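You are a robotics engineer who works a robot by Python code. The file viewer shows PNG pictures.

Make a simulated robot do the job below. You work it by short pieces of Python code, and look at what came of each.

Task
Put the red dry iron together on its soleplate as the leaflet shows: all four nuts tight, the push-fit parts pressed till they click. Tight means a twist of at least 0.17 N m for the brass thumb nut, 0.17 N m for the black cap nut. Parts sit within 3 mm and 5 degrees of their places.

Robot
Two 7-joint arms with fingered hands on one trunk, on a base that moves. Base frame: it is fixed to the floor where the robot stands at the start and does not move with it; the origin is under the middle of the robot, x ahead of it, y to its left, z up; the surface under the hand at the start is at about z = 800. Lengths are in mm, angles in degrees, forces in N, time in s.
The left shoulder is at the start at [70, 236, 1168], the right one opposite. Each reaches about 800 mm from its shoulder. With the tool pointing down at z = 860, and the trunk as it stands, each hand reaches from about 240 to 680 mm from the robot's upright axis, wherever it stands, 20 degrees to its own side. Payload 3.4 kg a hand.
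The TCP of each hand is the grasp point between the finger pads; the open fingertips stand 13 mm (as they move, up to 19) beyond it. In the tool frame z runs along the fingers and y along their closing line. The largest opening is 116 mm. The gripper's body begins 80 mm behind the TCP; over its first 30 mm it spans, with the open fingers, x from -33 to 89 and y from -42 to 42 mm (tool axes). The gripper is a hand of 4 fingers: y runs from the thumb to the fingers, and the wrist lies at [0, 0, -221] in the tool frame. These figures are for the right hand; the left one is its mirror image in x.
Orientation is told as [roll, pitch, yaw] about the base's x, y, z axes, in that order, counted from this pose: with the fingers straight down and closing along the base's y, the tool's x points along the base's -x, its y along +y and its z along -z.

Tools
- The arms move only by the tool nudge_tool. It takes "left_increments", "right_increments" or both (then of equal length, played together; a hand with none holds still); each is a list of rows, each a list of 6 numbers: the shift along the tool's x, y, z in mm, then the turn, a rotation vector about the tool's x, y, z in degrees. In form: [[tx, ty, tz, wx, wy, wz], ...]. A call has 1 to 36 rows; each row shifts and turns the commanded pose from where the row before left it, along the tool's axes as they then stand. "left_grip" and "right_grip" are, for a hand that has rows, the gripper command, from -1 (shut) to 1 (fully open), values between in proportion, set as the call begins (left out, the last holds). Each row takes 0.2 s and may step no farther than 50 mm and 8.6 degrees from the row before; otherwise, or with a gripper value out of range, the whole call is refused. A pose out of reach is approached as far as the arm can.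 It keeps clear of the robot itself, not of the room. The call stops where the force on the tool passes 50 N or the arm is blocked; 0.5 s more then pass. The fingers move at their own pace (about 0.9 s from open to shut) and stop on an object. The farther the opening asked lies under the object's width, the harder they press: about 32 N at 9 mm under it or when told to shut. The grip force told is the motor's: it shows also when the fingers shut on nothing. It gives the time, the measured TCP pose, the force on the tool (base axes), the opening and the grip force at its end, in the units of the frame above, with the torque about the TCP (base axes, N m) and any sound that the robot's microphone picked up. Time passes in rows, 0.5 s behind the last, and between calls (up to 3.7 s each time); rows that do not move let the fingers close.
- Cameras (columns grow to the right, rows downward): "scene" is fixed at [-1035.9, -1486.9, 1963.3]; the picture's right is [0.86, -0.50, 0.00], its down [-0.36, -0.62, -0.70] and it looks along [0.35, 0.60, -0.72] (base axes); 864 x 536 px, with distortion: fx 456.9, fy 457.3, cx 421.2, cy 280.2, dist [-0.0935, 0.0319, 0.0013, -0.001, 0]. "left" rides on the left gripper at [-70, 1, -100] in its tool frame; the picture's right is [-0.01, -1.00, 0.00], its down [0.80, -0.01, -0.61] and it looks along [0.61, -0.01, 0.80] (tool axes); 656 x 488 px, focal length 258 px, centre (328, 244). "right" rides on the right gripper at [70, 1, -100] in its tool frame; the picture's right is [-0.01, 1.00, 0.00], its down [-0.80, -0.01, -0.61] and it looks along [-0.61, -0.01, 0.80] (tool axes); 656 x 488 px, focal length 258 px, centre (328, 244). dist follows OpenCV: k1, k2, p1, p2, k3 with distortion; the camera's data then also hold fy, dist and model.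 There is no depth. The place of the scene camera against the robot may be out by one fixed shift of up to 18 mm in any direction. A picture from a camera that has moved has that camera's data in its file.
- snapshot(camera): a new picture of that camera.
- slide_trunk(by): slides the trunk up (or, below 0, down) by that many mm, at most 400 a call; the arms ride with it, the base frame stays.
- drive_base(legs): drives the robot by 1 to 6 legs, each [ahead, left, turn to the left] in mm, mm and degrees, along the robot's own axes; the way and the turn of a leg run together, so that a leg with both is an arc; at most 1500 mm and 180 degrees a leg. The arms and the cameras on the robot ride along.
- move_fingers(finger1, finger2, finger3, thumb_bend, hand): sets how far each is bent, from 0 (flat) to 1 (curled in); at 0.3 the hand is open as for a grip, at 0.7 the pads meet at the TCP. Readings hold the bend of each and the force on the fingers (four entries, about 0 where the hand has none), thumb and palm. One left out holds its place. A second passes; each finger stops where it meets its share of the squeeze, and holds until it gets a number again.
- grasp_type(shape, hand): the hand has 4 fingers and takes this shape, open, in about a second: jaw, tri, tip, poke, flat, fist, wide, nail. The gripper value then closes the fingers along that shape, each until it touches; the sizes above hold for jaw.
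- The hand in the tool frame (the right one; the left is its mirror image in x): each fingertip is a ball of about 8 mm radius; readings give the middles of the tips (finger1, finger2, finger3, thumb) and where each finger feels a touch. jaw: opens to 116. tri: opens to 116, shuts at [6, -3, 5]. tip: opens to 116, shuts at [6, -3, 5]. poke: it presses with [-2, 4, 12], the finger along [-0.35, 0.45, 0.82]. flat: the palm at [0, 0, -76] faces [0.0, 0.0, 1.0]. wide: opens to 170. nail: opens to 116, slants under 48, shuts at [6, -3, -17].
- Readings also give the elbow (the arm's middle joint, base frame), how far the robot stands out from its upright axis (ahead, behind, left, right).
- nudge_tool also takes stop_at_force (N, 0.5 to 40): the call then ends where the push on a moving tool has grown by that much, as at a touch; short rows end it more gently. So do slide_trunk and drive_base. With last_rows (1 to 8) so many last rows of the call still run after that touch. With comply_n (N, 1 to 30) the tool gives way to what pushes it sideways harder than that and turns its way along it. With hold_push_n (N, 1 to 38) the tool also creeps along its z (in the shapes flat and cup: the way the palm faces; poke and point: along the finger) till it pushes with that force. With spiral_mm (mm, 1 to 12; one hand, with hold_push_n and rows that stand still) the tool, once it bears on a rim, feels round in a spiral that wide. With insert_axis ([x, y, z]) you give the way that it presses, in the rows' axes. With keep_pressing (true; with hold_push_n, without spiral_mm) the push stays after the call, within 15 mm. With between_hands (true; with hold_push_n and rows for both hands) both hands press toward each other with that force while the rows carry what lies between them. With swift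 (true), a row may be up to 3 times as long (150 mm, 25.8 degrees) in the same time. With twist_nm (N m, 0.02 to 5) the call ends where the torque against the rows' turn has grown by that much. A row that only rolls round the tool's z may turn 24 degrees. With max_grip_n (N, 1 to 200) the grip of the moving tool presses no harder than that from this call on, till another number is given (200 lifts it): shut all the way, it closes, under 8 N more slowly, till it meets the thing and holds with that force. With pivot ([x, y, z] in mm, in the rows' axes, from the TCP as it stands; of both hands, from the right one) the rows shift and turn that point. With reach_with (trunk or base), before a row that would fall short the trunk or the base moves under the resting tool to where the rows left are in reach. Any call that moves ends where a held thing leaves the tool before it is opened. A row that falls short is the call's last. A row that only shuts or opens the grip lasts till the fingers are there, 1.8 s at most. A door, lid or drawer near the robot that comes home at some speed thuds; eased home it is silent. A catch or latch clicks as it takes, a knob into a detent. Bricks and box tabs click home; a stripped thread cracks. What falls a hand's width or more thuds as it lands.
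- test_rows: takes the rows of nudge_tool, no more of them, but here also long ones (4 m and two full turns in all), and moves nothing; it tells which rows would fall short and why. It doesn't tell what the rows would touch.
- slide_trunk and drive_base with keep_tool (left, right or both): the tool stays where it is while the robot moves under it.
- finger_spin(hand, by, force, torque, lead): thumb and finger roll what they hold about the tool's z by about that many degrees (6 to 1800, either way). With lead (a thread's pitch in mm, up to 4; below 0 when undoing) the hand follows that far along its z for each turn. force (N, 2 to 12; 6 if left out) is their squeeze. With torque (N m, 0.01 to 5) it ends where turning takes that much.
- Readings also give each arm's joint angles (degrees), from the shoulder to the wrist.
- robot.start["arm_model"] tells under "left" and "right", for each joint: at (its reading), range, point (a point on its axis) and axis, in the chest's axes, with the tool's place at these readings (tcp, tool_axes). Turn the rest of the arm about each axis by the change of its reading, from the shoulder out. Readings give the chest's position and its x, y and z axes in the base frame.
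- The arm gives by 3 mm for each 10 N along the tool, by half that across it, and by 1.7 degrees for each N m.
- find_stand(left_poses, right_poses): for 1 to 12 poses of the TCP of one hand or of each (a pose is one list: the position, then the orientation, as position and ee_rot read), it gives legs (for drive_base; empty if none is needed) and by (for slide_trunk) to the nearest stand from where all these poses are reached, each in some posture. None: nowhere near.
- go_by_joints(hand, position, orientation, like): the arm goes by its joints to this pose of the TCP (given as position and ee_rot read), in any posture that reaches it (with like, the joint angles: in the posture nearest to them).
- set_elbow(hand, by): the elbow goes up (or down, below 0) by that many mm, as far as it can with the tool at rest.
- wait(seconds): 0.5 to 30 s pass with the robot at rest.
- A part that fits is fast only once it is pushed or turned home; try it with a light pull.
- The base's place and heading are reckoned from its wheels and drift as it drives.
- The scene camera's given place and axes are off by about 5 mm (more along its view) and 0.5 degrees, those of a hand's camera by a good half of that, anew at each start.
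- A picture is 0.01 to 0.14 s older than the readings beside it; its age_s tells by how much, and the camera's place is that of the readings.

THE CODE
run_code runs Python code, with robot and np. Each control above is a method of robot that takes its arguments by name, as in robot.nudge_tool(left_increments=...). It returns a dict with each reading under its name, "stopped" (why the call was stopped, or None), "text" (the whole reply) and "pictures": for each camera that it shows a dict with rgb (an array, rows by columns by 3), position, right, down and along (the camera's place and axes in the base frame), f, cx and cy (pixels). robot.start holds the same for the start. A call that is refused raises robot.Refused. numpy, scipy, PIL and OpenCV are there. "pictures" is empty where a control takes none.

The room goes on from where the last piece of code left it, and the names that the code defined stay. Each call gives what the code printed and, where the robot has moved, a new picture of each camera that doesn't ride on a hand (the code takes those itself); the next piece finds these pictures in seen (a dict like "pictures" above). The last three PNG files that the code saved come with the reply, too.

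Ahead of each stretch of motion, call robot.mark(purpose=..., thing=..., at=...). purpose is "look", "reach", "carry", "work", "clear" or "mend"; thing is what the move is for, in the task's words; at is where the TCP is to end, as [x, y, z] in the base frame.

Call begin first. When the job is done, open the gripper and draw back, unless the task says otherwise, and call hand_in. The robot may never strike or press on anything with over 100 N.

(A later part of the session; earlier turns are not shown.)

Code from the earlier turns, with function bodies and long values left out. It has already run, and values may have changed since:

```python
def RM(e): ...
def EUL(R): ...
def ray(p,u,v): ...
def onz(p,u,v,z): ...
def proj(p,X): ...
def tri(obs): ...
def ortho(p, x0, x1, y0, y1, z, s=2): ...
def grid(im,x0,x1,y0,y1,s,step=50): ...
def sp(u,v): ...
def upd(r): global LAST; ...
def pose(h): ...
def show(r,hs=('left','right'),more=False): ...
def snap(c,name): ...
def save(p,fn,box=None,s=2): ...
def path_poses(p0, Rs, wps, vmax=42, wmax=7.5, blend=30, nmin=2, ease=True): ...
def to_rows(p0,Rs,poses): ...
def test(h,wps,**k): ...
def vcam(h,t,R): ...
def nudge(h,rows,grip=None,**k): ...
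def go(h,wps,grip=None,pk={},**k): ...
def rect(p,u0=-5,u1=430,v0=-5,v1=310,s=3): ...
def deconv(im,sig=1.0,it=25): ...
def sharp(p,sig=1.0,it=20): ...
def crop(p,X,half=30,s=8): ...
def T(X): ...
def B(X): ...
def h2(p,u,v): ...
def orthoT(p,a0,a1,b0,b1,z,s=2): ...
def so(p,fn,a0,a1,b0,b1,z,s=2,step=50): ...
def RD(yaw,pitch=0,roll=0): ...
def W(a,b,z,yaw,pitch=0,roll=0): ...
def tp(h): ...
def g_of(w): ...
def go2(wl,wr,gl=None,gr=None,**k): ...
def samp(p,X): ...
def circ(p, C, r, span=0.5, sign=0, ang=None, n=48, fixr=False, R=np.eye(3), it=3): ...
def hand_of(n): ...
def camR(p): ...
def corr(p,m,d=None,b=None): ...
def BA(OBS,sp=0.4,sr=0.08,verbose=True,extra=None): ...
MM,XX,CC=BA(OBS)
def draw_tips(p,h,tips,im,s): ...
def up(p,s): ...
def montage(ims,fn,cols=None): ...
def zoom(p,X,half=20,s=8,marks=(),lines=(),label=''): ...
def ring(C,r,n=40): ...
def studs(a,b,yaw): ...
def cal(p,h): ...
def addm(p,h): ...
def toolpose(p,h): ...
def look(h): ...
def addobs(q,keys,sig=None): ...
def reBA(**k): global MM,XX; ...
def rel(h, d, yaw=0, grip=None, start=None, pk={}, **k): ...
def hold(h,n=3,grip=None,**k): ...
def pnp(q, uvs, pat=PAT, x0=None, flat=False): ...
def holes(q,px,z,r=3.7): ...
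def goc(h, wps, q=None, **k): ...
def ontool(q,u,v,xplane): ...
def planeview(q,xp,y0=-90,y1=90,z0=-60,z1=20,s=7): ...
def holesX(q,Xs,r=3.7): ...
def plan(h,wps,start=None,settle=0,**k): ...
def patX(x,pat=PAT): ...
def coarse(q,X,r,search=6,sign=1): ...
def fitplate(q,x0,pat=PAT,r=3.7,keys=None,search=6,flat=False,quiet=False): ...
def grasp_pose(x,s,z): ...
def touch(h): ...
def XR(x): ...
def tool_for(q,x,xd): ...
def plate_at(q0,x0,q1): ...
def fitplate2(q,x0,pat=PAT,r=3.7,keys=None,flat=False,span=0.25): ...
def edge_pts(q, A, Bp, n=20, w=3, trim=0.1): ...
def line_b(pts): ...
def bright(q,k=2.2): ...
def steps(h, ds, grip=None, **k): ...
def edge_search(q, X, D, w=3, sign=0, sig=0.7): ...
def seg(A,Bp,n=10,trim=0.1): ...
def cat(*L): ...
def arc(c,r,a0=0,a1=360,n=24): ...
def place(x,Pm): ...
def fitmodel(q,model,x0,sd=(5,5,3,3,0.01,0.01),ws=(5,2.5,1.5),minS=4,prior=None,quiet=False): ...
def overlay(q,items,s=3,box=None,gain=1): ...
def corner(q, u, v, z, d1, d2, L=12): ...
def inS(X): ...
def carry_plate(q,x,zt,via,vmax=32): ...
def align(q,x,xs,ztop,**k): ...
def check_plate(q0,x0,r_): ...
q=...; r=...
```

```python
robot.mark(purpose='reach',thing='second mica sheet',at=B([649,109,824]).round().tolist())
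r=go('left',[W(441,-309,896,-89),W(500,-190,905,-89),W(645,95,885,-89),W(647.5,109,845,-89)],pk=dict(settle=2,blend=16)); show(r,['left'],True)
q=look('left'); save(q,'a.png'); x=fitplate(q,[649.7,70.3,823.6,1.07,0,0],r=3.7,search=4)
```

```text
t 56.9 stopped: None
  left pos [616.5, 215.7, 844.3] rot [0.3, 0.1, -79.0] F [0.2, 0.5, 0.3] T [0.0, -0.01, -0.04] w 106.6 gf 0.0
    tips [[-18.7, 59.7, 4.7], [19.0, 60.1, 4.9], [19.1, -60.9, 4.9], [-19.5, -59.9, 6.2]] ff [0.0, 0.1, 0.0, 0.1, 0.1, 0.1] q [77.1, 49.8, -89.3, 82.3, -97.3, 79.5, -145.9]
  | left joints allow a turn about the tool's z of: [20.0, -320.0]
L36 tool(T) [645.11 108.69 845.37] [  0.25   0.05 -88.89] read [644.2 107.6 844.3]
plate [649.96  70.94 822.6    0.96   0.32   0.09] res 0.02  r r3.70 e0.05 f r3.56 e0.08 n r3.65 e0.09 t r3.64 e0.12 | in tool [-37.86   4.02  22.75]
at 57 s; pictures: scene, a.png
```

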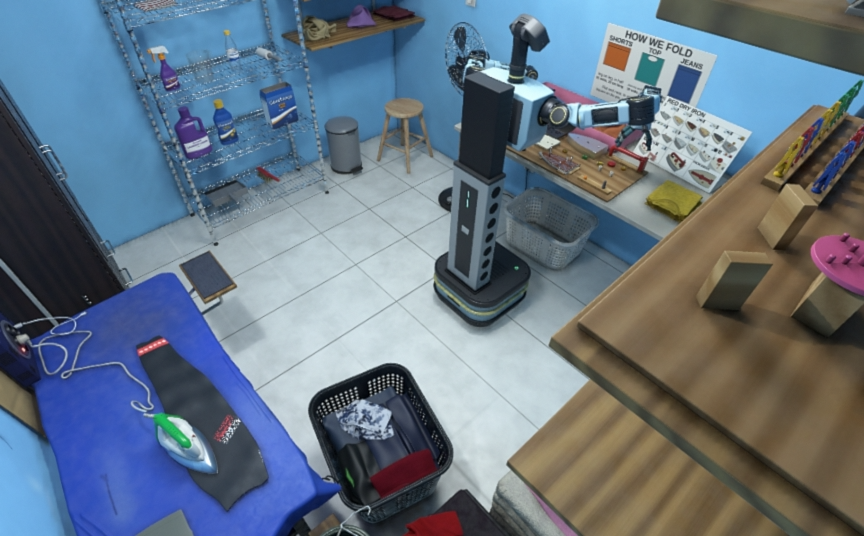

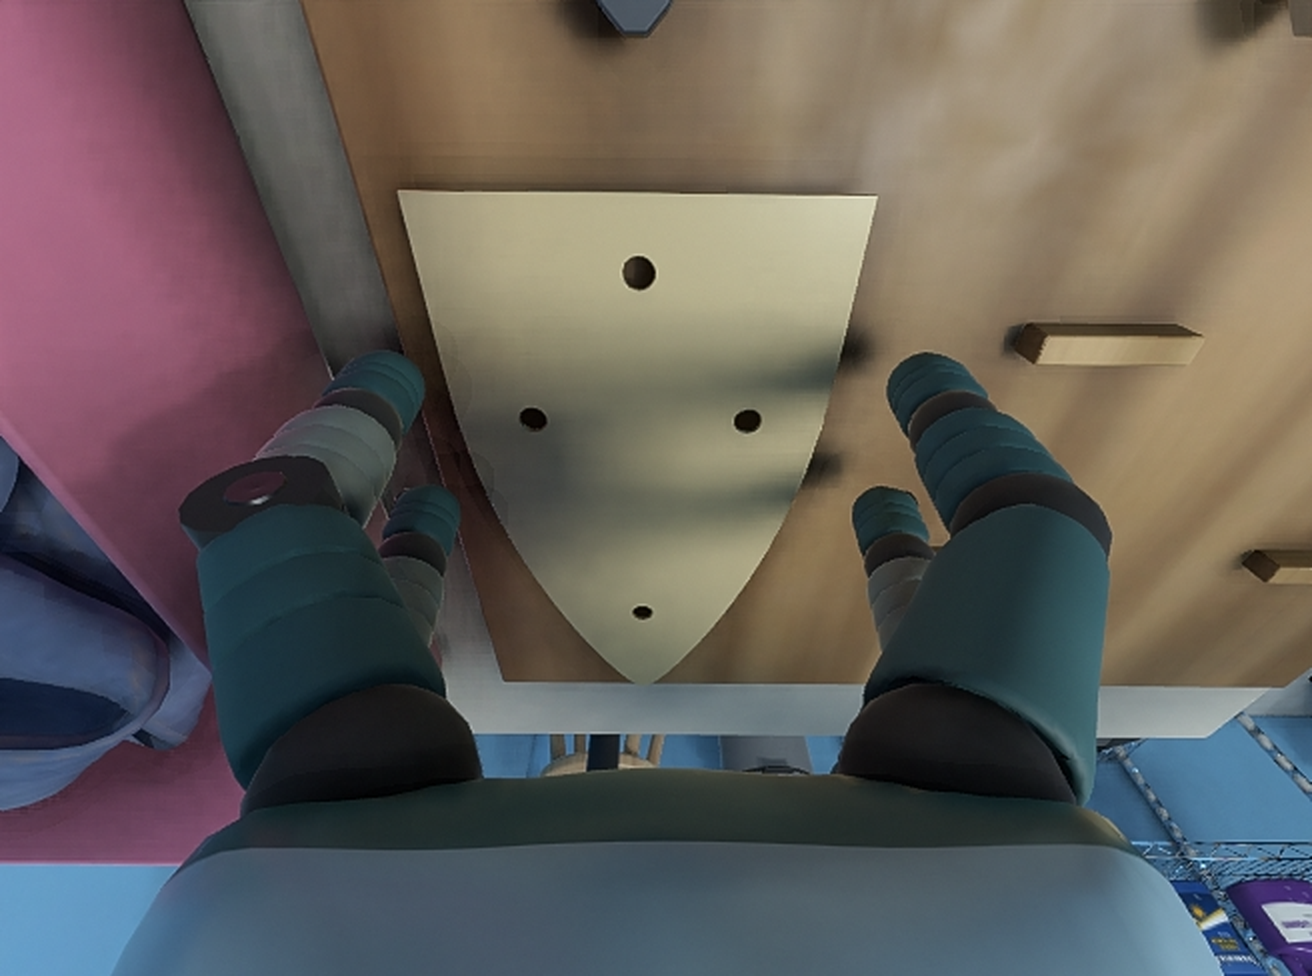

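```python
a,b,z,yw=grasp_pose(x,38.5,x[2]+0.7); a-=0.4
r=goc('left',[W(a,b,z+17,yw),W(a,b,z,yw)],q,pk=dict(vmax=6,blend=3),stop_at_force=3); show(r,['left'],True)
q=look('left'); x=fitplate(q,x,search=3)
it=q['tool'][1].T@(B(x[:3])-q['tool'][0])
if it[2]<2.0 and abs(it[1])<2.2:
    r=nudge('left',[[0,0.6*it[1],0,0,0,0]]+[[0]*6]*3,grip=g_of(90),max_grip_n=4); show(r,['left'],True); touch('left')
    q=look('left'); x=fitplate(q,x,search=3); save(q,'a.png')
```

```text
t 58.4 stopped: None
  left pos [622.4, 216.8, 823.5] rot [0.2, 0.0, -79.1] F [0.8, -0.1, 2.3] T [-0.04, 0.08, -0.04] w 106.6 gf 0.0
    tips [[-18.7, 59.7, 4.7], [19.2, 61.0, 4.9], [19.1, -60.9, 4.9], [-19.5, -59.9, 6.2]] ff [0.2, 0.3, 0.9, 0.0, 1.1, 0.0] q [75.2, 47.9, -89.9, 78.7, -97.9, 77.2, -147.3]
  | left joints allow a turn about the tool's z of: [20.0, -320.0]
L37 tool(T) [651.32 108.36 824.48] [  0.34   0.01 -88.91] read [650.2 107.7 823.5]
plate [650.79  70.66 821.68   0.95   0.39   0.25] res 0.12  r r3.72 e0.05 f r3.39 e0.13 n r3.67 e0.07 t r3.64 e0.09 | in tool [-37.68  -1.26   2.79]
at 58 s; pictures: scene
```

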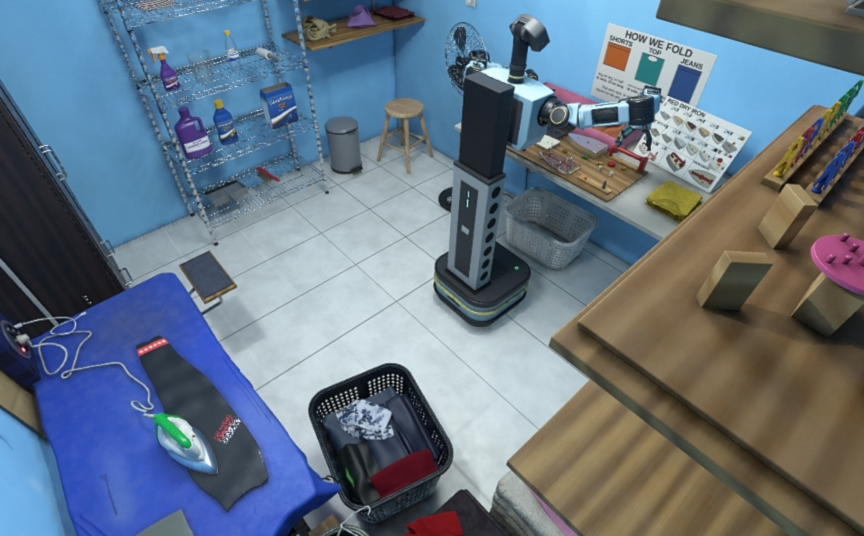

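```python
r=nudge('left',[[0,-0.7,0.8,0,0,0]]+[[0]*6]*4,grip=g_of(90),max_grip_n=4); show(r,['left'],True); touch('left')
q=look('left'); x=fitplate(q,x,search=3)
robot.mark(purpose='carry',thing='second mica sheet',at=B([441.6,-310,839]).round().tolist())
if min(np.array(r['left_finger forces'])[[0,1,2,4]])>0.8:
    r=nudge('left',[[0,0,-1.5,0,0,0],[0,0,-2.5,0,0,0],[0,0,-3,0,0,0]]); show(r,['left'],True); touch('left')
    q1=look('left'); x=fitplate(q1,plate_at(q,x,q1),search=3); q=q1
save(q,'a.png')
```

```text
t 59.9 stopped: None
  left pos [620.2, 218.6, 824.8] rot [0.1, -0.1, -79.1] F [-0.9, 0.5, 6.5] T [0.09, -0.1, 0.03] w 96.2 gf 4.1
    tips [[-19.3, 54.8, 5.1], [18.9, 53.5, 5.4], [19.2, -54.9, 5.2], [-19.6, -56.9, 4.6]] ff [4.5, 5.0, 2.8, 0.0, 4.8, 0.0] q [75.1, 47.8, -89.8, 78.4, -97.7, 77.2, -147.5]
  | left joints allow a turn about the tool's z of: [20.0, -320.0]
   touch [[-19.1, 49.6, 1.8], [18.7, 55.9, 8.4], [18.2, -53.9, 7.8], [-19.6, -51.7, 2.6]] mean F [-0.06, -0.05, 4.71]
L38 tool(T) [648.81 108.02 823.69] [  0.01  -0.1  -88.79] read [648.4 109.8 824.8]
plate [648.74  70.07 822.05   1.17  -0.03   0.4 ] res 0.10  r r3.70 e0.04 f r3.42 e0.11 n r3.68 e0.07 t r3.58 e0.10 | in tool [-37.93  -0.88   1.71]
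t 60.9 stopped: None
  left pos [621.1, 217.2, 829.1] rot [-0.1, -0.2, -79.1] F [-0.3, 0.0, -0.5] T [-0.02, -0.02, -0.02] w 96.1 gf 4.7
    tips [[-19.3, 54.8, 5.1], [18.9, 53.5, 5.4], [19.2, -54.9, 5.2], [-19.6, -56.9, 4.6]] ff [4.4, 2.2, 2.1, 0.1, 4.5, 0.1] q [75.6, 48.2, -89.5, 78.9, -97.3, 78.0, -147.6]
  | left joints allow a turn about the tool's z of: [20.0, -320.0]
   touch [[-17.8, 49.7, 1.3], [17.3, 46.7, 1.6], [16.9, -47.2, 0.3], [-19.5, -50.0, 0.8]] mean F None
L39 tool(T) [649.34 109.28 828.78] [ -0.17  -0.21 -88.87] read [649.  108.3 829.1]
plate [649.38  71.22 827.79   1.05  -0.84   0.21] res 0.10  r r3.67 e0.04 f r3.63 e0.09 n r3.69 e0.06 t r3.51 e0.10 | in tool [-38.05  -0.71   1.13]
at 61 s; pictures: scene, a.png
```

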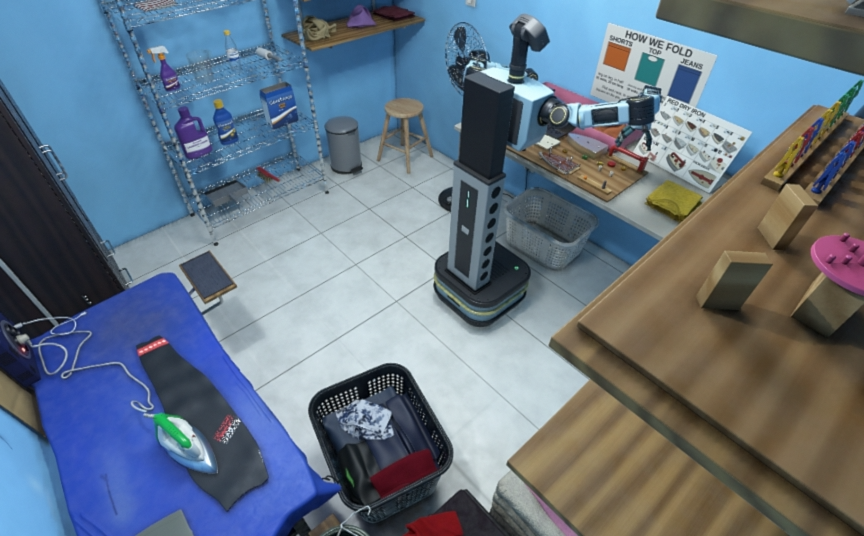

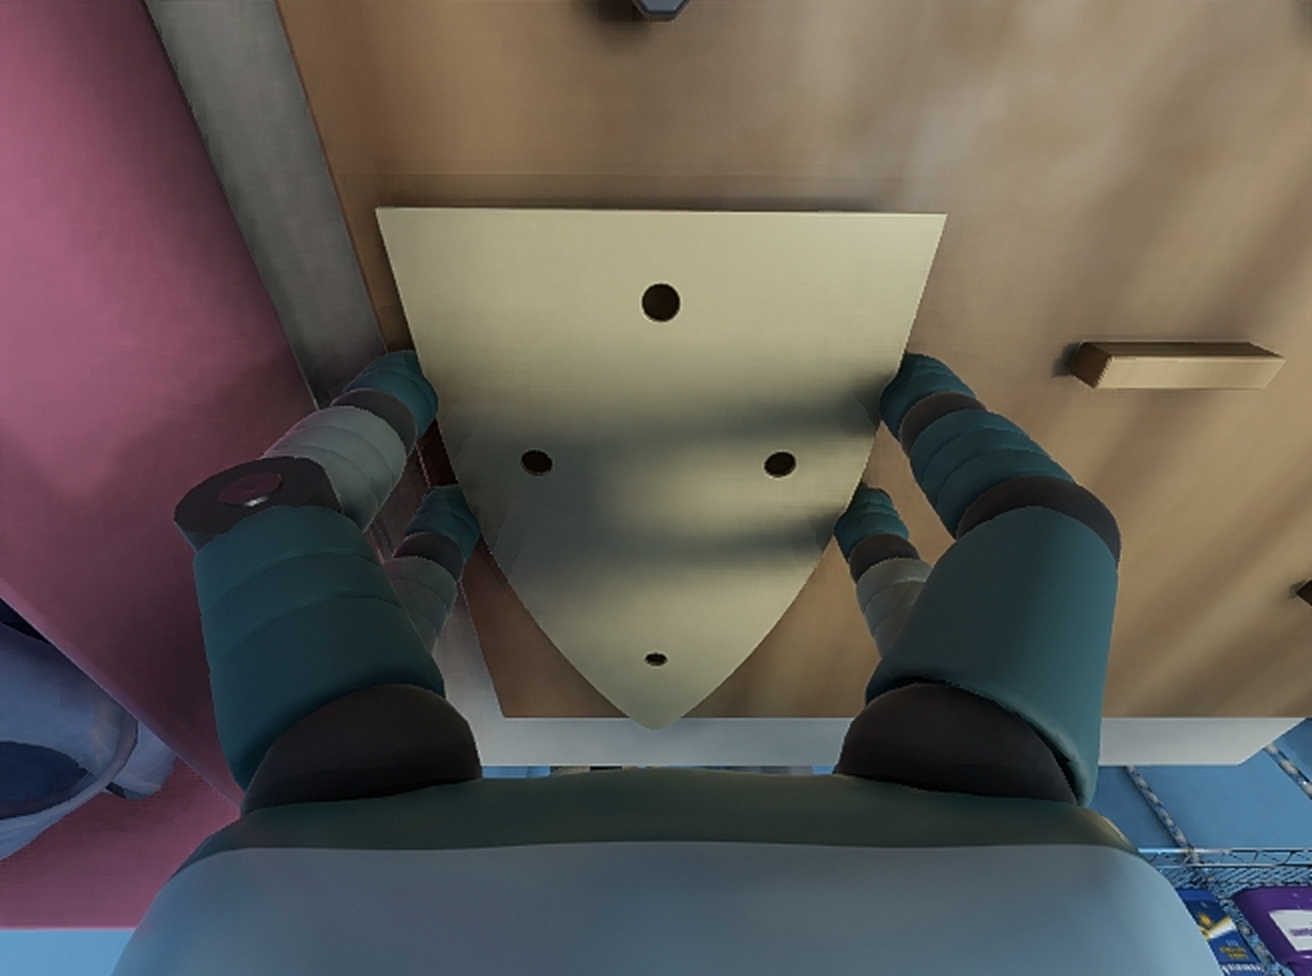

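```python
q0,x0=q,x
r=carry_plate(q,x,884,[W(625,70,885,-89)]); show(r,['left'],True); touch('left')
q,x,xs,d=check_plate(q0,x0,3.7); save(q,'a.png')
Xs=patX(x); montage([zoom(bright(q),Xs['r'],14,24),zoom(q,Xs['t'],14,24)],'b.png')
```

```text
t 65.2 stopped: None
  left pos [486.4, -228.9, 885.1] rot [0.2, 0.8, -79.0] F [-0.8, -0.2, -0.9] T [0.01, 0.01, 0.01] w 96.2 gf 3.9
    tips [[-18.9, 56.4, 5.8], [18.5, 53.7, 5.4], [18.8, -54.8, 6.1], [-19.5, -55.8, 3.6]] ff [4.4, 2.2, 1.4, 0.1, 5.0, 0.0] q [79.2, -7.0, -92.0, 89.7, -101.0, 90.1, -81.9]
  | left joints allow a turn about the tool's z of: [90.0, -260.0]
   touch [[-18.9, 49.9, 0.2], [16.5, 46.6, 1.8], [17.2, -48.1, 2.0], [-18.3, -49.9, 0.7]] mean F [0.79, -0.68, -0.83]
L40 tool(T) [ 440.55 -308.94  884.34] [  0.3    0.89 -88.78] read [ 440.3 -308.3  885.1]
plate [ 441.   -347.36  883.15    1.28   -0.64   -0.05] res 0.24  r r3.74 e0.05 f r3.43 e0.25 n r3.75 e0.08 t r3.62 e0.10 | in tool [-38.43  -0.37   0.6 ]
fit [ 442.46 -348.74  818.57    1.2     0.      0.  ] n 38/38 med 0.15 px, out 2
stud - hole [[1.46, -1.38], [1.63, -1.37]] top over sole 64.6
at 65 s; pictures: scene, a.png, b.png
```

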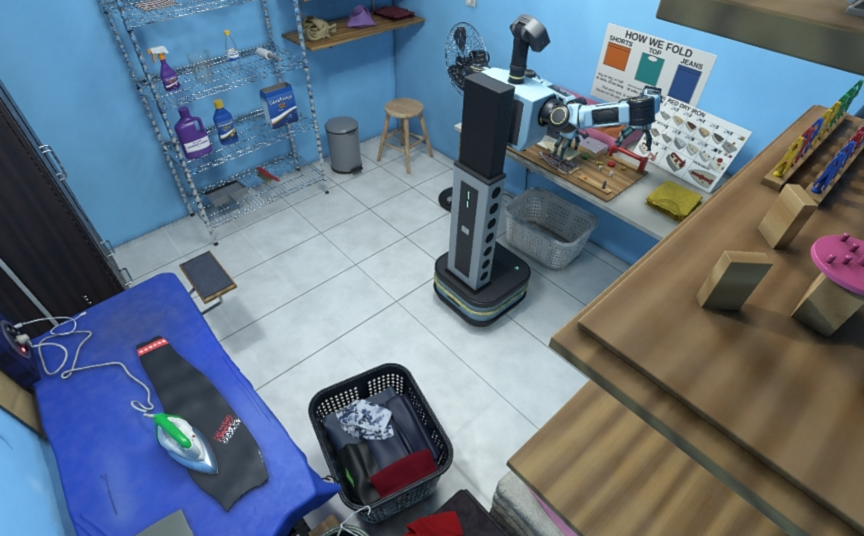

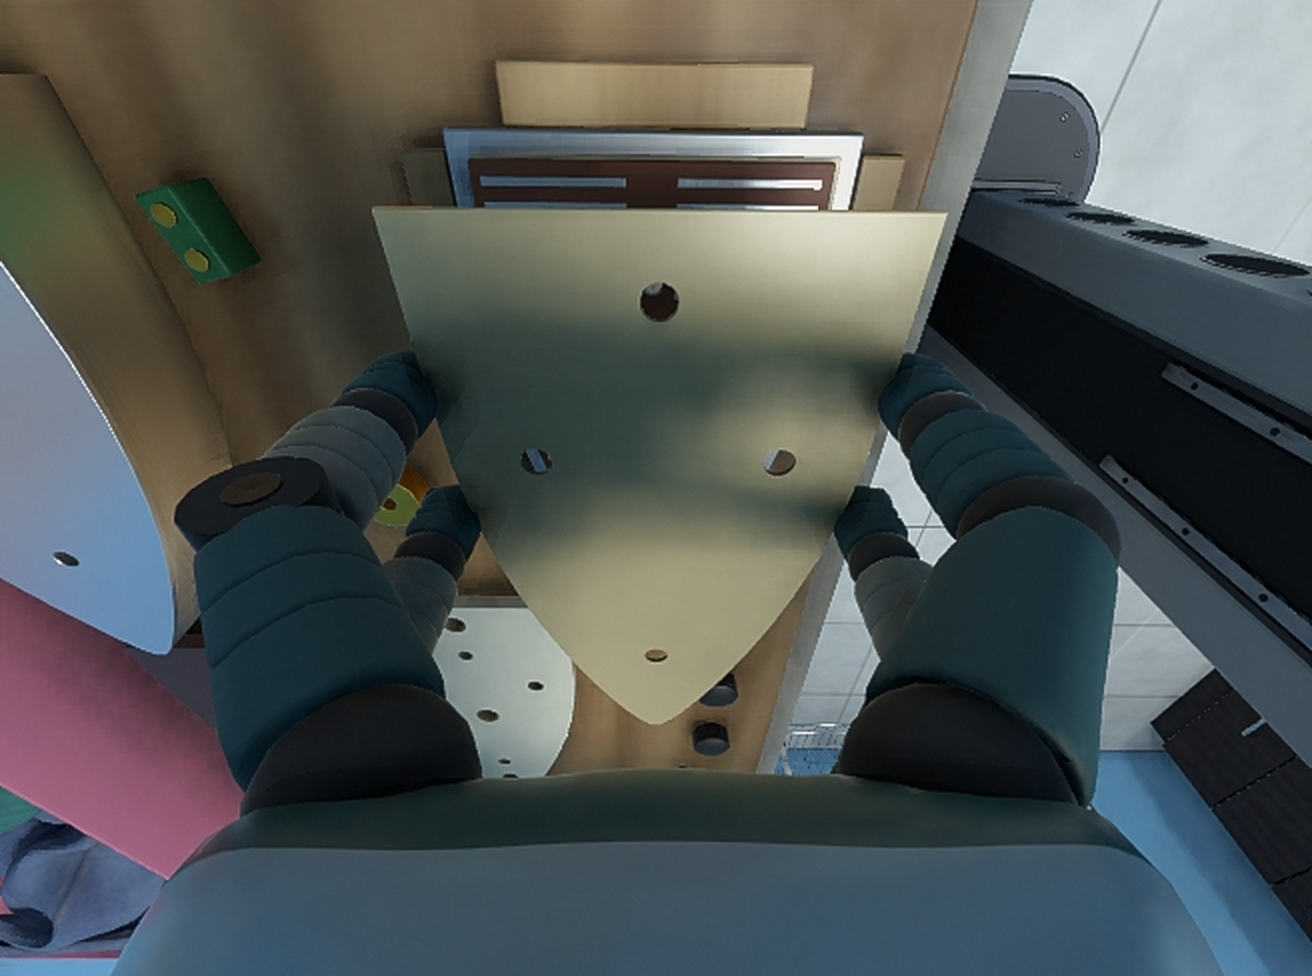

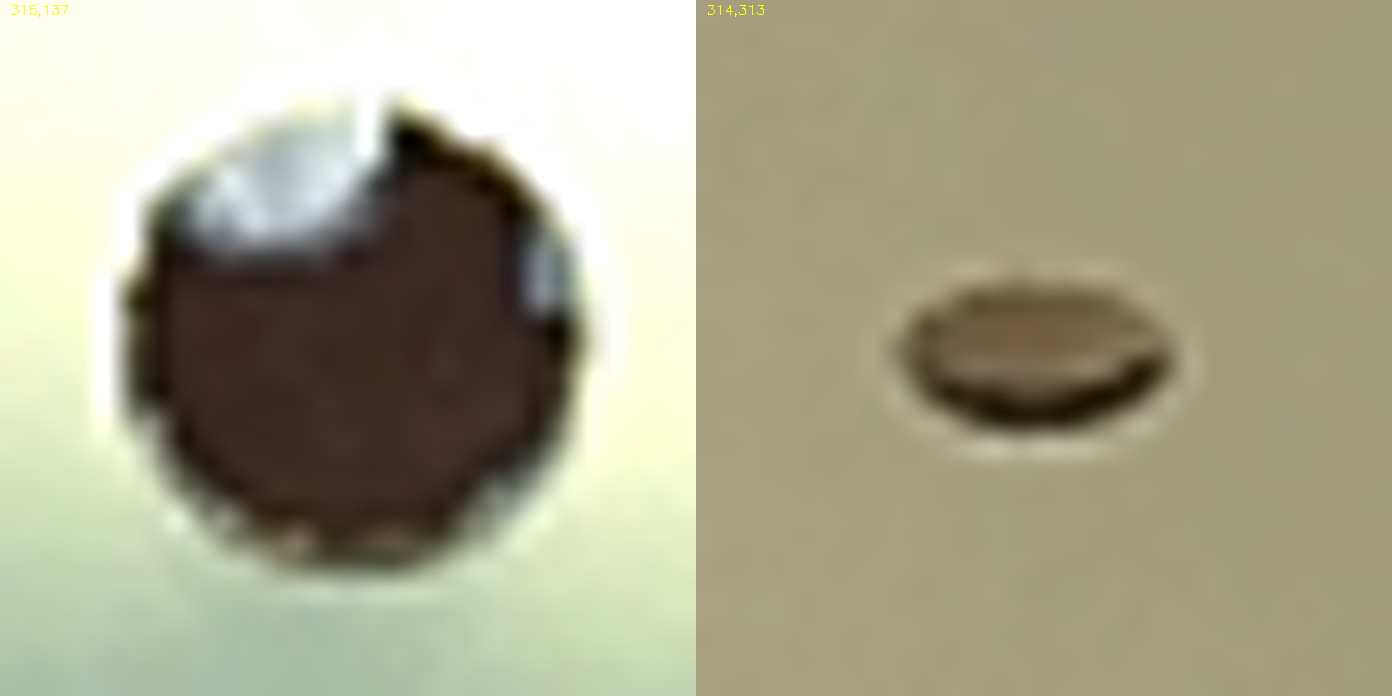

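```python
m=d.mean(0)*0.9
r=steps('left',[[m[0],m[1],-2],[0,0,-2.5],[0,0,0]]); 
q,x,xs,d=check_plate(q,x,3.7)
if np.abs(d).max()<1.3:
    m=d.mean(0)*0.7; D=(x[2]-xs[2])-19.0   # sheet top ends 19 mm over the soleplate
    r=steps('left',[[m[0],m[1],-1],[0,0,-2],[0,0,-3],[0,0,-4]]+[[0,0,-(D-12.5)/6]]*6+[[0,0,-2.5]],stop_at_force=3.5); show(r,['left'],True); touch('left')
    q=look('left')
save(q,'b.png')
```

```text
L41 tool(T) [ 441.88 -308.7   880.8 ] [  0.31   0.76 -88.84] read [ 440.  -309.5  881.2]
plate [ 442.3  -346.83  878.99    1.26   -0.54    0.46] res 0.21  r r3.75 e0.04 f r3.26 e0.18 n r3.67 e0.13 t r3.61 e0.12 | in tool [-38.16  -0.36   1.3 ]
fit [ 442.78 -346.99  819.7     1.24   -0.     -0.  ] n 38/38 med 0.13 px, out 0
stud - hole [[0.48, -0.16], [0.53, -0.15]] top over sole 59.3
t 69.2 stopped: None
  left pos [489.5, -232.0, 840.5] rot [0.3, 0.7, -79.0] F [-0.3, 0.2, 0.1] T [0.02, 0.01, 0.0] w 96.2 gf 4.0
    tips [[-18.9, 56.4, 5.8], [18.5, 53.7, 5.4], [18.8, -54.8, 6.1], [-19.5, -55.8, 3.6]] ff [4.4, 2.3, 1.6, 0.1, 5.1, 0.1] q [75.6, -7.8, -96.6, 86.4, -104.3, 85.5, -83.2]
  | left joints allow a turn about the tool's z of: [90.0, -270.0]
   touch [[-18.8, 50.2, 0.9], [17.3, 46.9, 1.9], [16.0, -47.8, 1.6], [-19.4, -50.4, 1.6]] mean F None
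L42 tool(T) [ 441.51 -311.36  841.13] [  0.3    0.88 -88.92] read [ 442.9 -311.9  840.5]
at 69 s; pictures: scene, b.png
```

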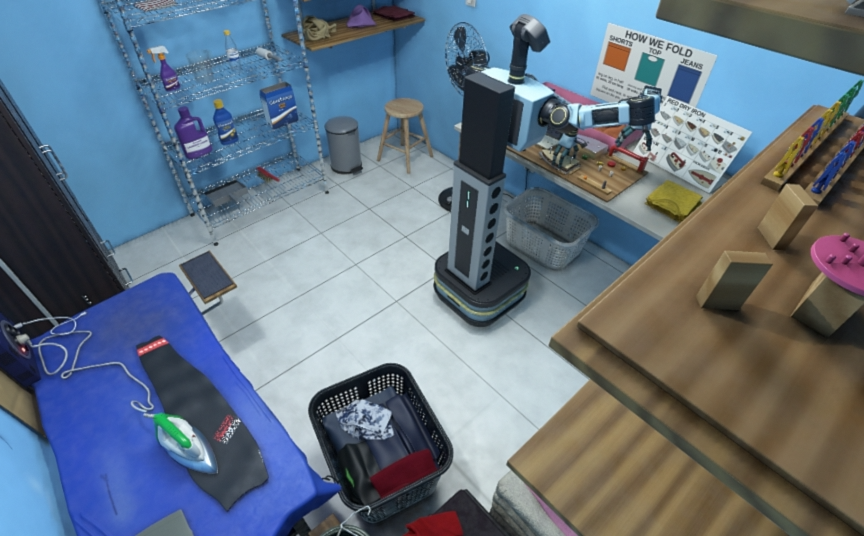

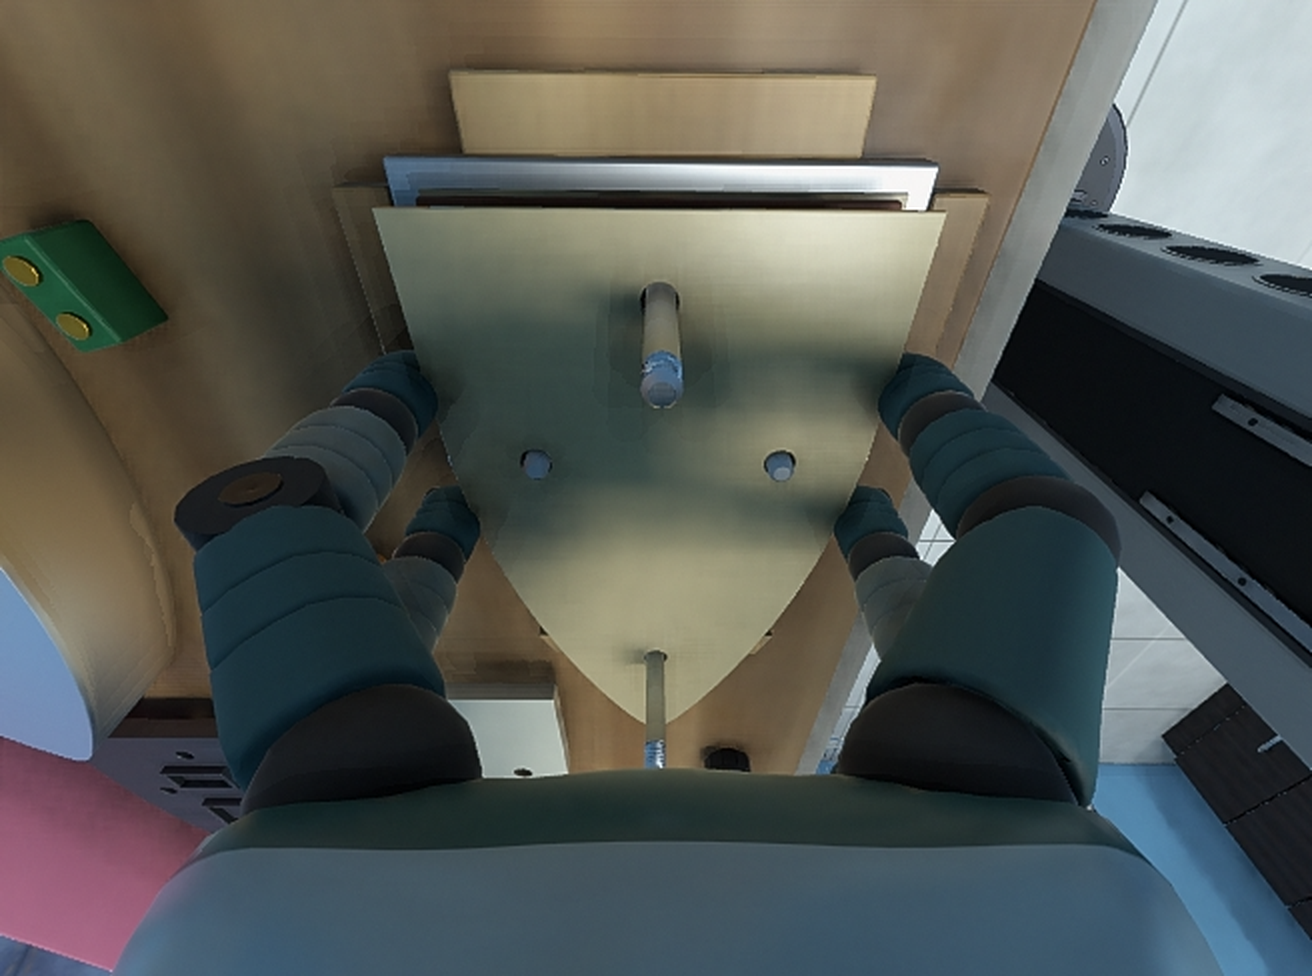

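```python
r=steps('left',[[0,0,-2.5],[0,0,-1.5]],stop_at_force=3.5)
robot.mark(purpose='clear',thing='second mica sheet',at=B([441,-309,896]).round().tolist())
r=hold('left',2,grip=g_of(104)); q=look('left'); save(q,'a.png')
robot.mark(purpose='reach',thing='pressure plate',at=B([652.5,-88,828]).round().tolist())
r=go('left',[W(441,-309,896,-89),W(520,-225,905,-89),W(648,-95,885,-89),W(651.5,-88,856,-89)],pk=dict(settle=2,blend=16)); show(r,['left'],True)
q=look('left'); save(q,'b.png')
```

```text
L43 tool(T) [ 441.23 -310.62  836.84] [  0.26   0.76 -88.75] read [ 442.7 -309.7  835.2]
t 73.8 stopped: None
  left pos [657.2, 22.7, 855.0] rot [-0.1, -0.2, -79.6] F [0.2, 0.0, 0.2] T [0.04, 0.0, 0.0] w 103.3 gf 0.0
    tips [[-18.9, 59.9, 4.5], [19.6, 59.8, 5.0], [19.7, -60.4, 4.4], [-18.8, -59.7, 4.4]] ff [0.1, 0.1, 0.0, 0.0, 0.1, 0.1] q [78.4, 21.9, -89.2, 73.2, -99.3, 83.2, -127.7]
  | left joints allow a turn about the tool's z of: [40.0, -300.0]
L44 tool(T) [652.66 -88.59 854.59] [ -0.05  -0.19 -89.34] read [651.5 -89.5 855. ]
at 74 s; pictures: scene, a.png, b.png
```

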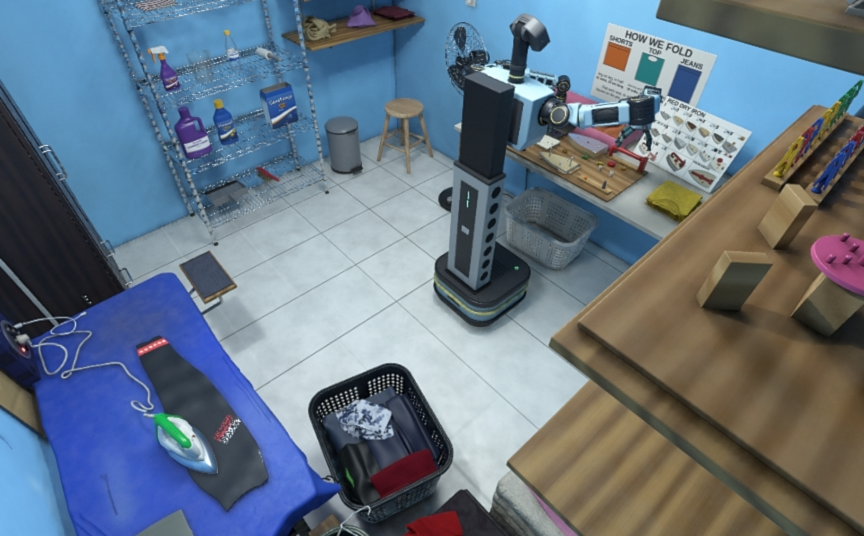

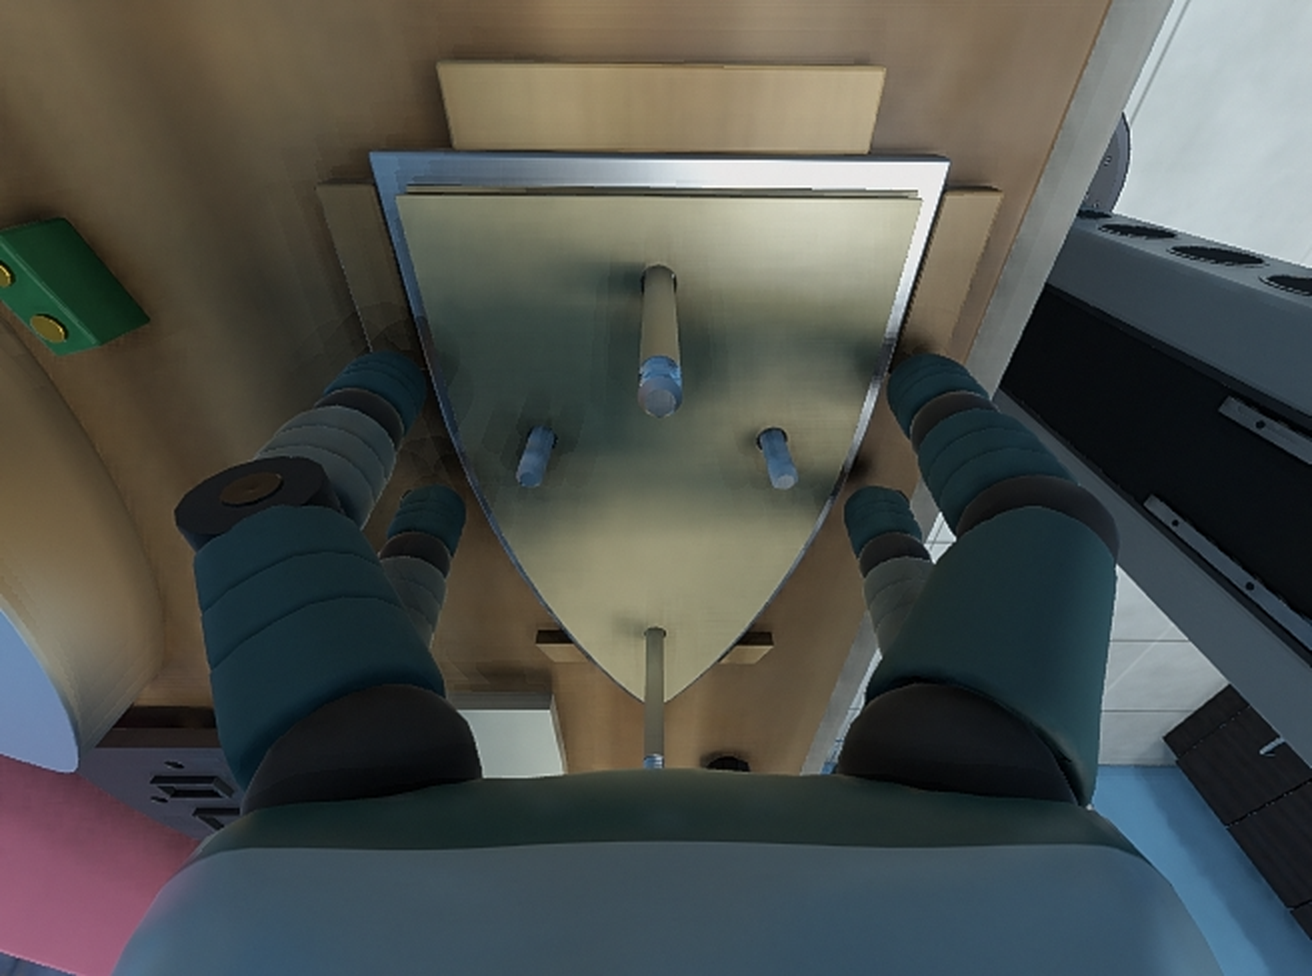

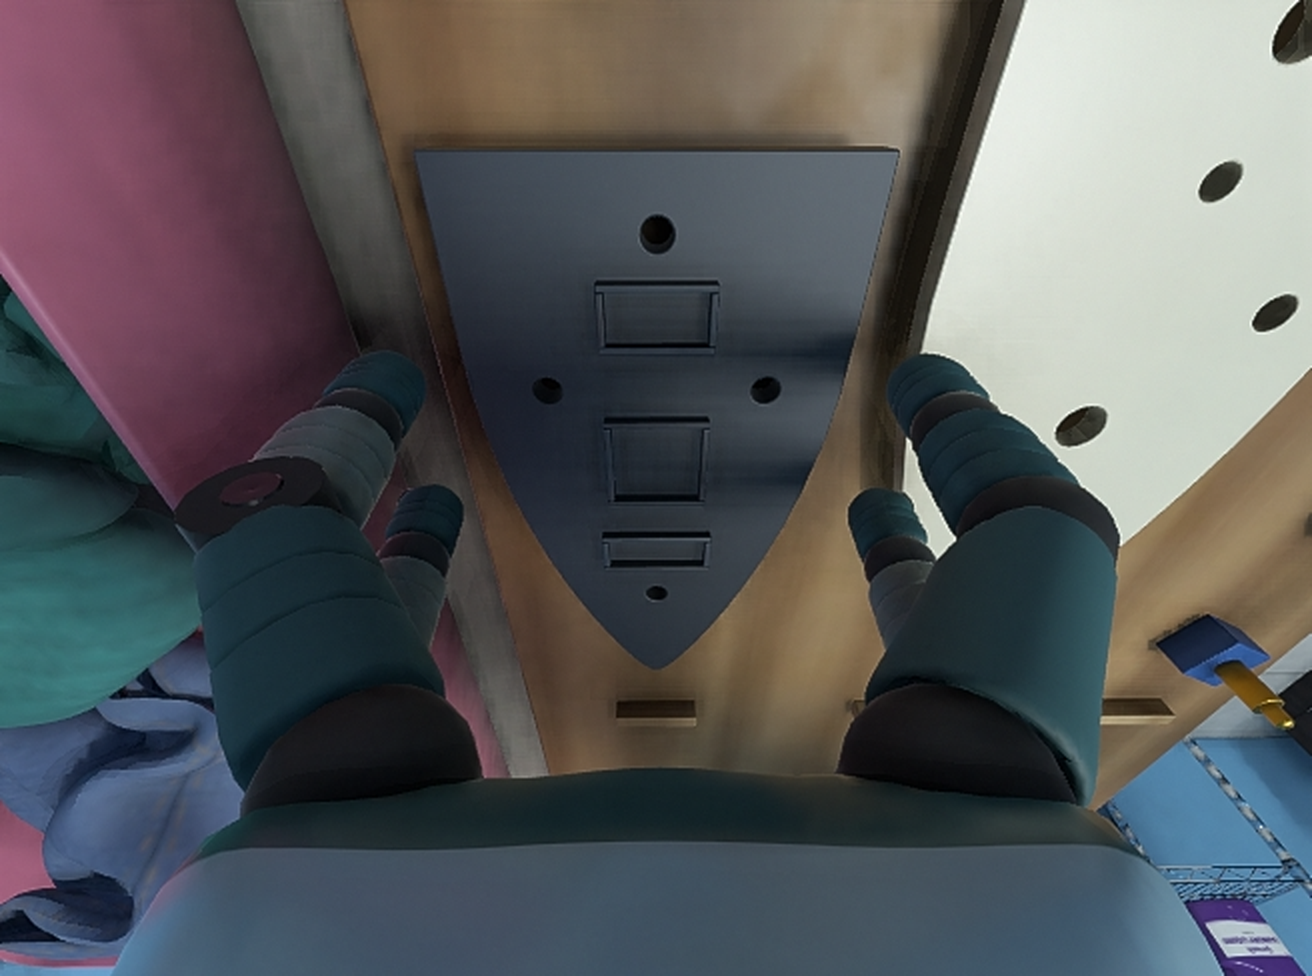

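```python
x=fitplate(bright(q,1.5),[653.4,-134,831,1.0,0,0],r=3.9,search=4)
qPP,xPP=q,x
def gam(q,g=0.55): return dict(q,rgb=(255*(q['rgb']/255.)**g).astype(np.uint8))
so(gam(q),'a.png',560,720,-160,40,x[2],7,10)
save(gam(q),'b.png',(270,100,390,310),7)
```

```text
plate [ 653.14 -133.96  829.23    0.99    0.1    -0.4 ] res 0.11  r r4.00 e0.04 f r3.91 e0.07 n r3.95 e0.04 t r3.77 e0.10 | in tool [-45.3   -0.02  25.51]
at 74 s; pictures: a.png, b.png
```

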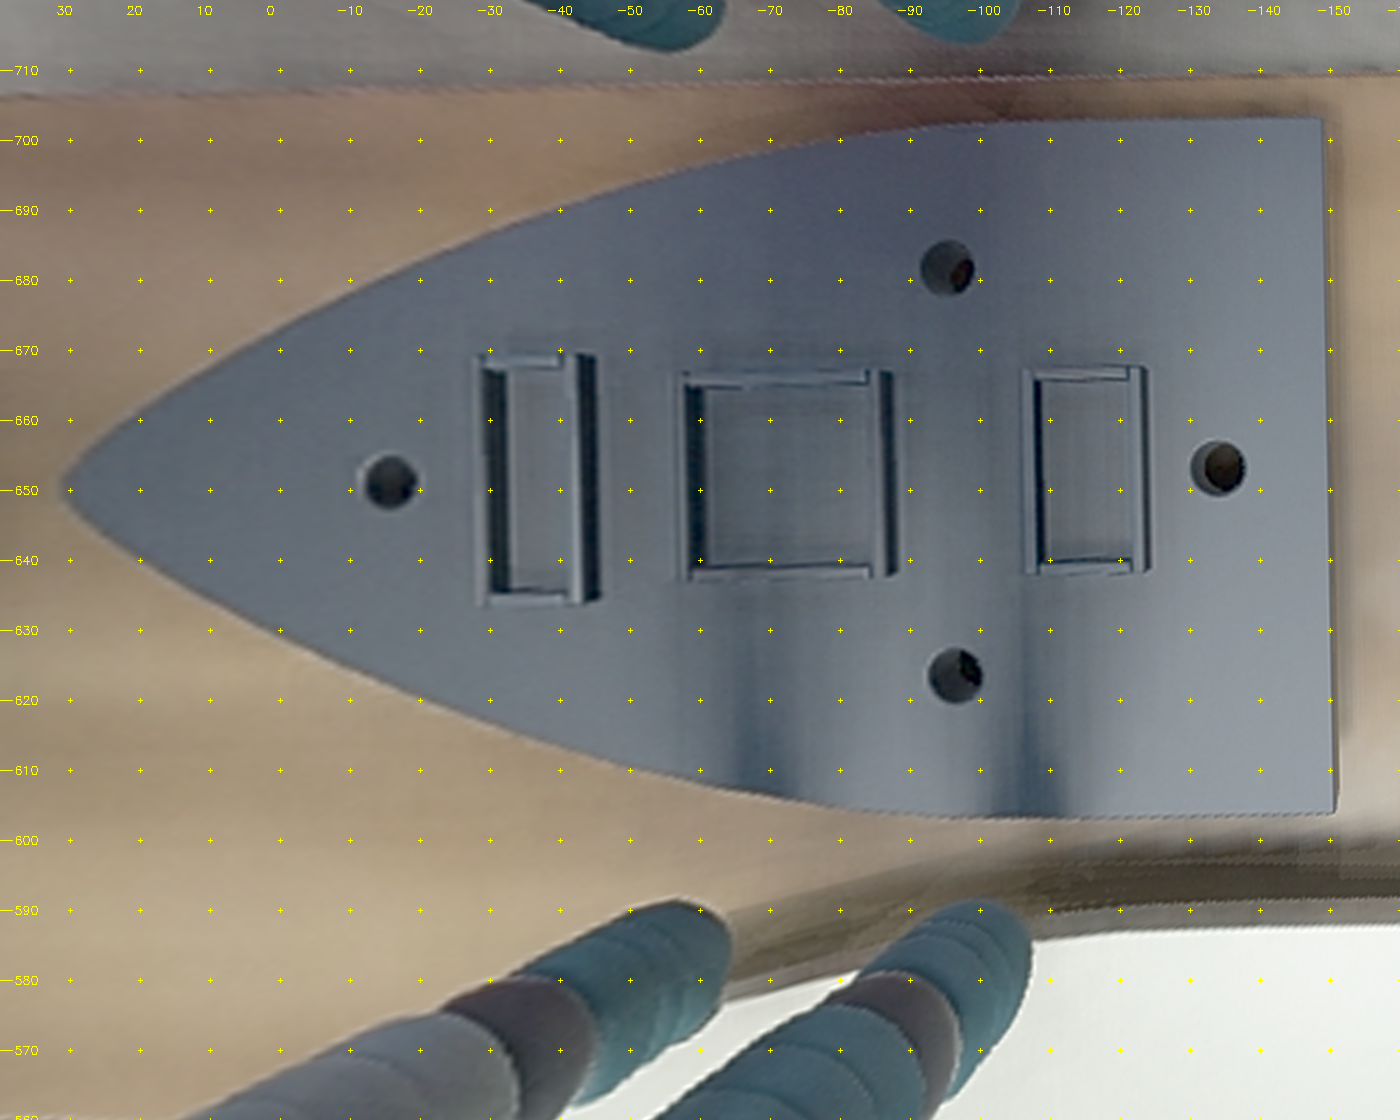

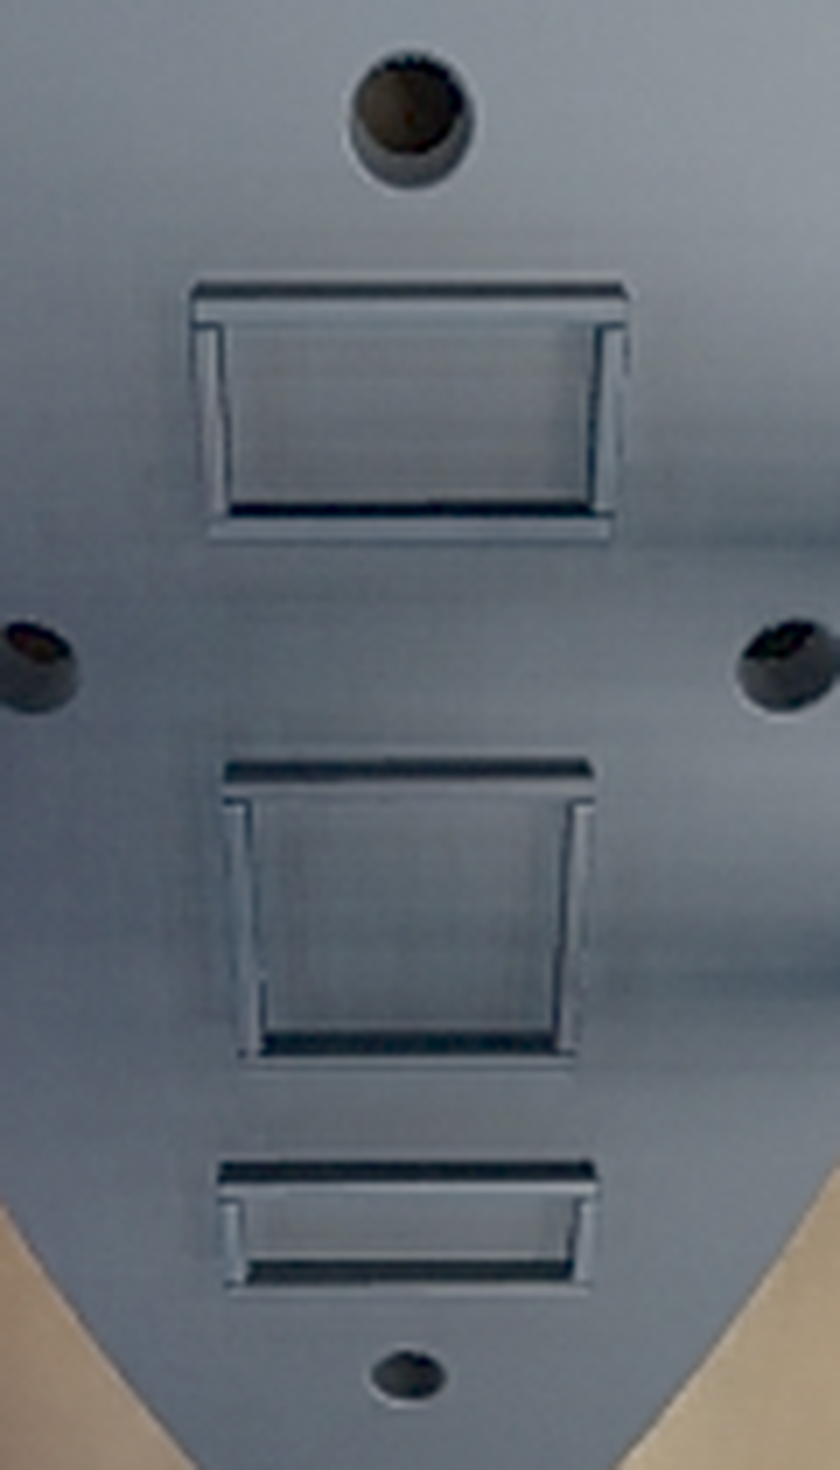

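```python
a,b,z,yw=grasp_pose(x,49,x[2]-1.5); a+=0.7
r=goc('left',[W(a,b,z+20,yw),W(a,b,z,yw)],q,pk=dict(vmax=6,blend=3),stop_at_force=3); show(r,['left'],True)
q=look('left'); x=fitplate(bright(q,1.5),x,r=3.9,search=3)
it=q['tool'][1].T@(B(x[:3])-q['tool'][0])
if it[2]<0 and abs(it[1])<2.2:
    r=nudge('left',[[0,0.6*it[1],0,0,0,0]]+[[0]*6]*3,grip=g_of(82),max_grip_n=12); show(r,['left'],True); touch('left')
    q=look('left'); x=fitplate(bright(q,1.5),x,r=3.9,search=3)
save(q,'a.png')
```

```text
t 75.7 stopped: None
  left pos [657.3, 26.5, 828.7] rot [0.0, -0.2, -79.0] F [0.0, -0.5, 0.6] T [0.01, -0.02, 0.0] w 103.3 gf 0.1
    tips [[-18.9, 59.9, 4.5], [19.6, 59.8, 5.0], [19.7, -60.4, 4.4], [-18.8, -59.7, 4.4]] ff [0.0, 0.0, 0.0, 0.0, 0.0, 0.1] q [76.1, 21.8, -90.4, 71.9, -100.6, 80.6, -127.9]
  | left joints allow a turn about the tool's z of: [40.0, -320.0]
L45 tool(T) [651.88 -84.6  830.05] [ -0.03  -0.11 -88.86] read [652.2 -85.8 828.7]
plate [ 653.35 -134.05  830.37    0.93    0.14   -0.33] res 0.10  r r4.01 e0.02 f r3.94 e0.08 n r3.94 e0.05 t r3.72 e0.11 | in tool [-49.47   0.49  -0.23]
t 77.0 stopped: None
  left pos [657.3, 26.6, 828.2] rot [-0.1, -0.2, -79.1] F [-0.4, -0.2, 0.1] T [0.03, 0.07, -0.03] w 89.5 gf 12.0
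    tips [[-19.0, 55.4, 4.1], [19.1, 51.0, 5.6], [18.4, -49.7, 4.7], [-19.0, -53.9, 3.9]] ff [12.8, 10.7, 9.3, 0.0, 14.6, 0.0] q [76.1, 21.7, -90.4, 71.8, -100.6, 80.6, -128.0]
  | left joints allow a turn about the tool's z of: [40.0, -320.0]
   touch [[-18.5, 49.7, 1.0], [18.0, 45.9, 3.6], [17.6, -45.0, 5.5], [-19.1, -48.8, 2.4]] mean F [-0.61, 0.03, -0.22]
L46 tool(T) [652.08 -84.25 830.41] [ -0.13  -0.09 -88.94] read [652.2 -85.7 828.2]
plate [ 653.3  -133.52  831.8     0.89    0.03   -0.25] res 0.19  r r4.01 e0.02 f r3.89 e0.08 n r3.94 e0.05 t r3.74 e0.08 | in tool [-49.29   0.3   -1.31]
at 77 s; pictures: scene, a.png
```

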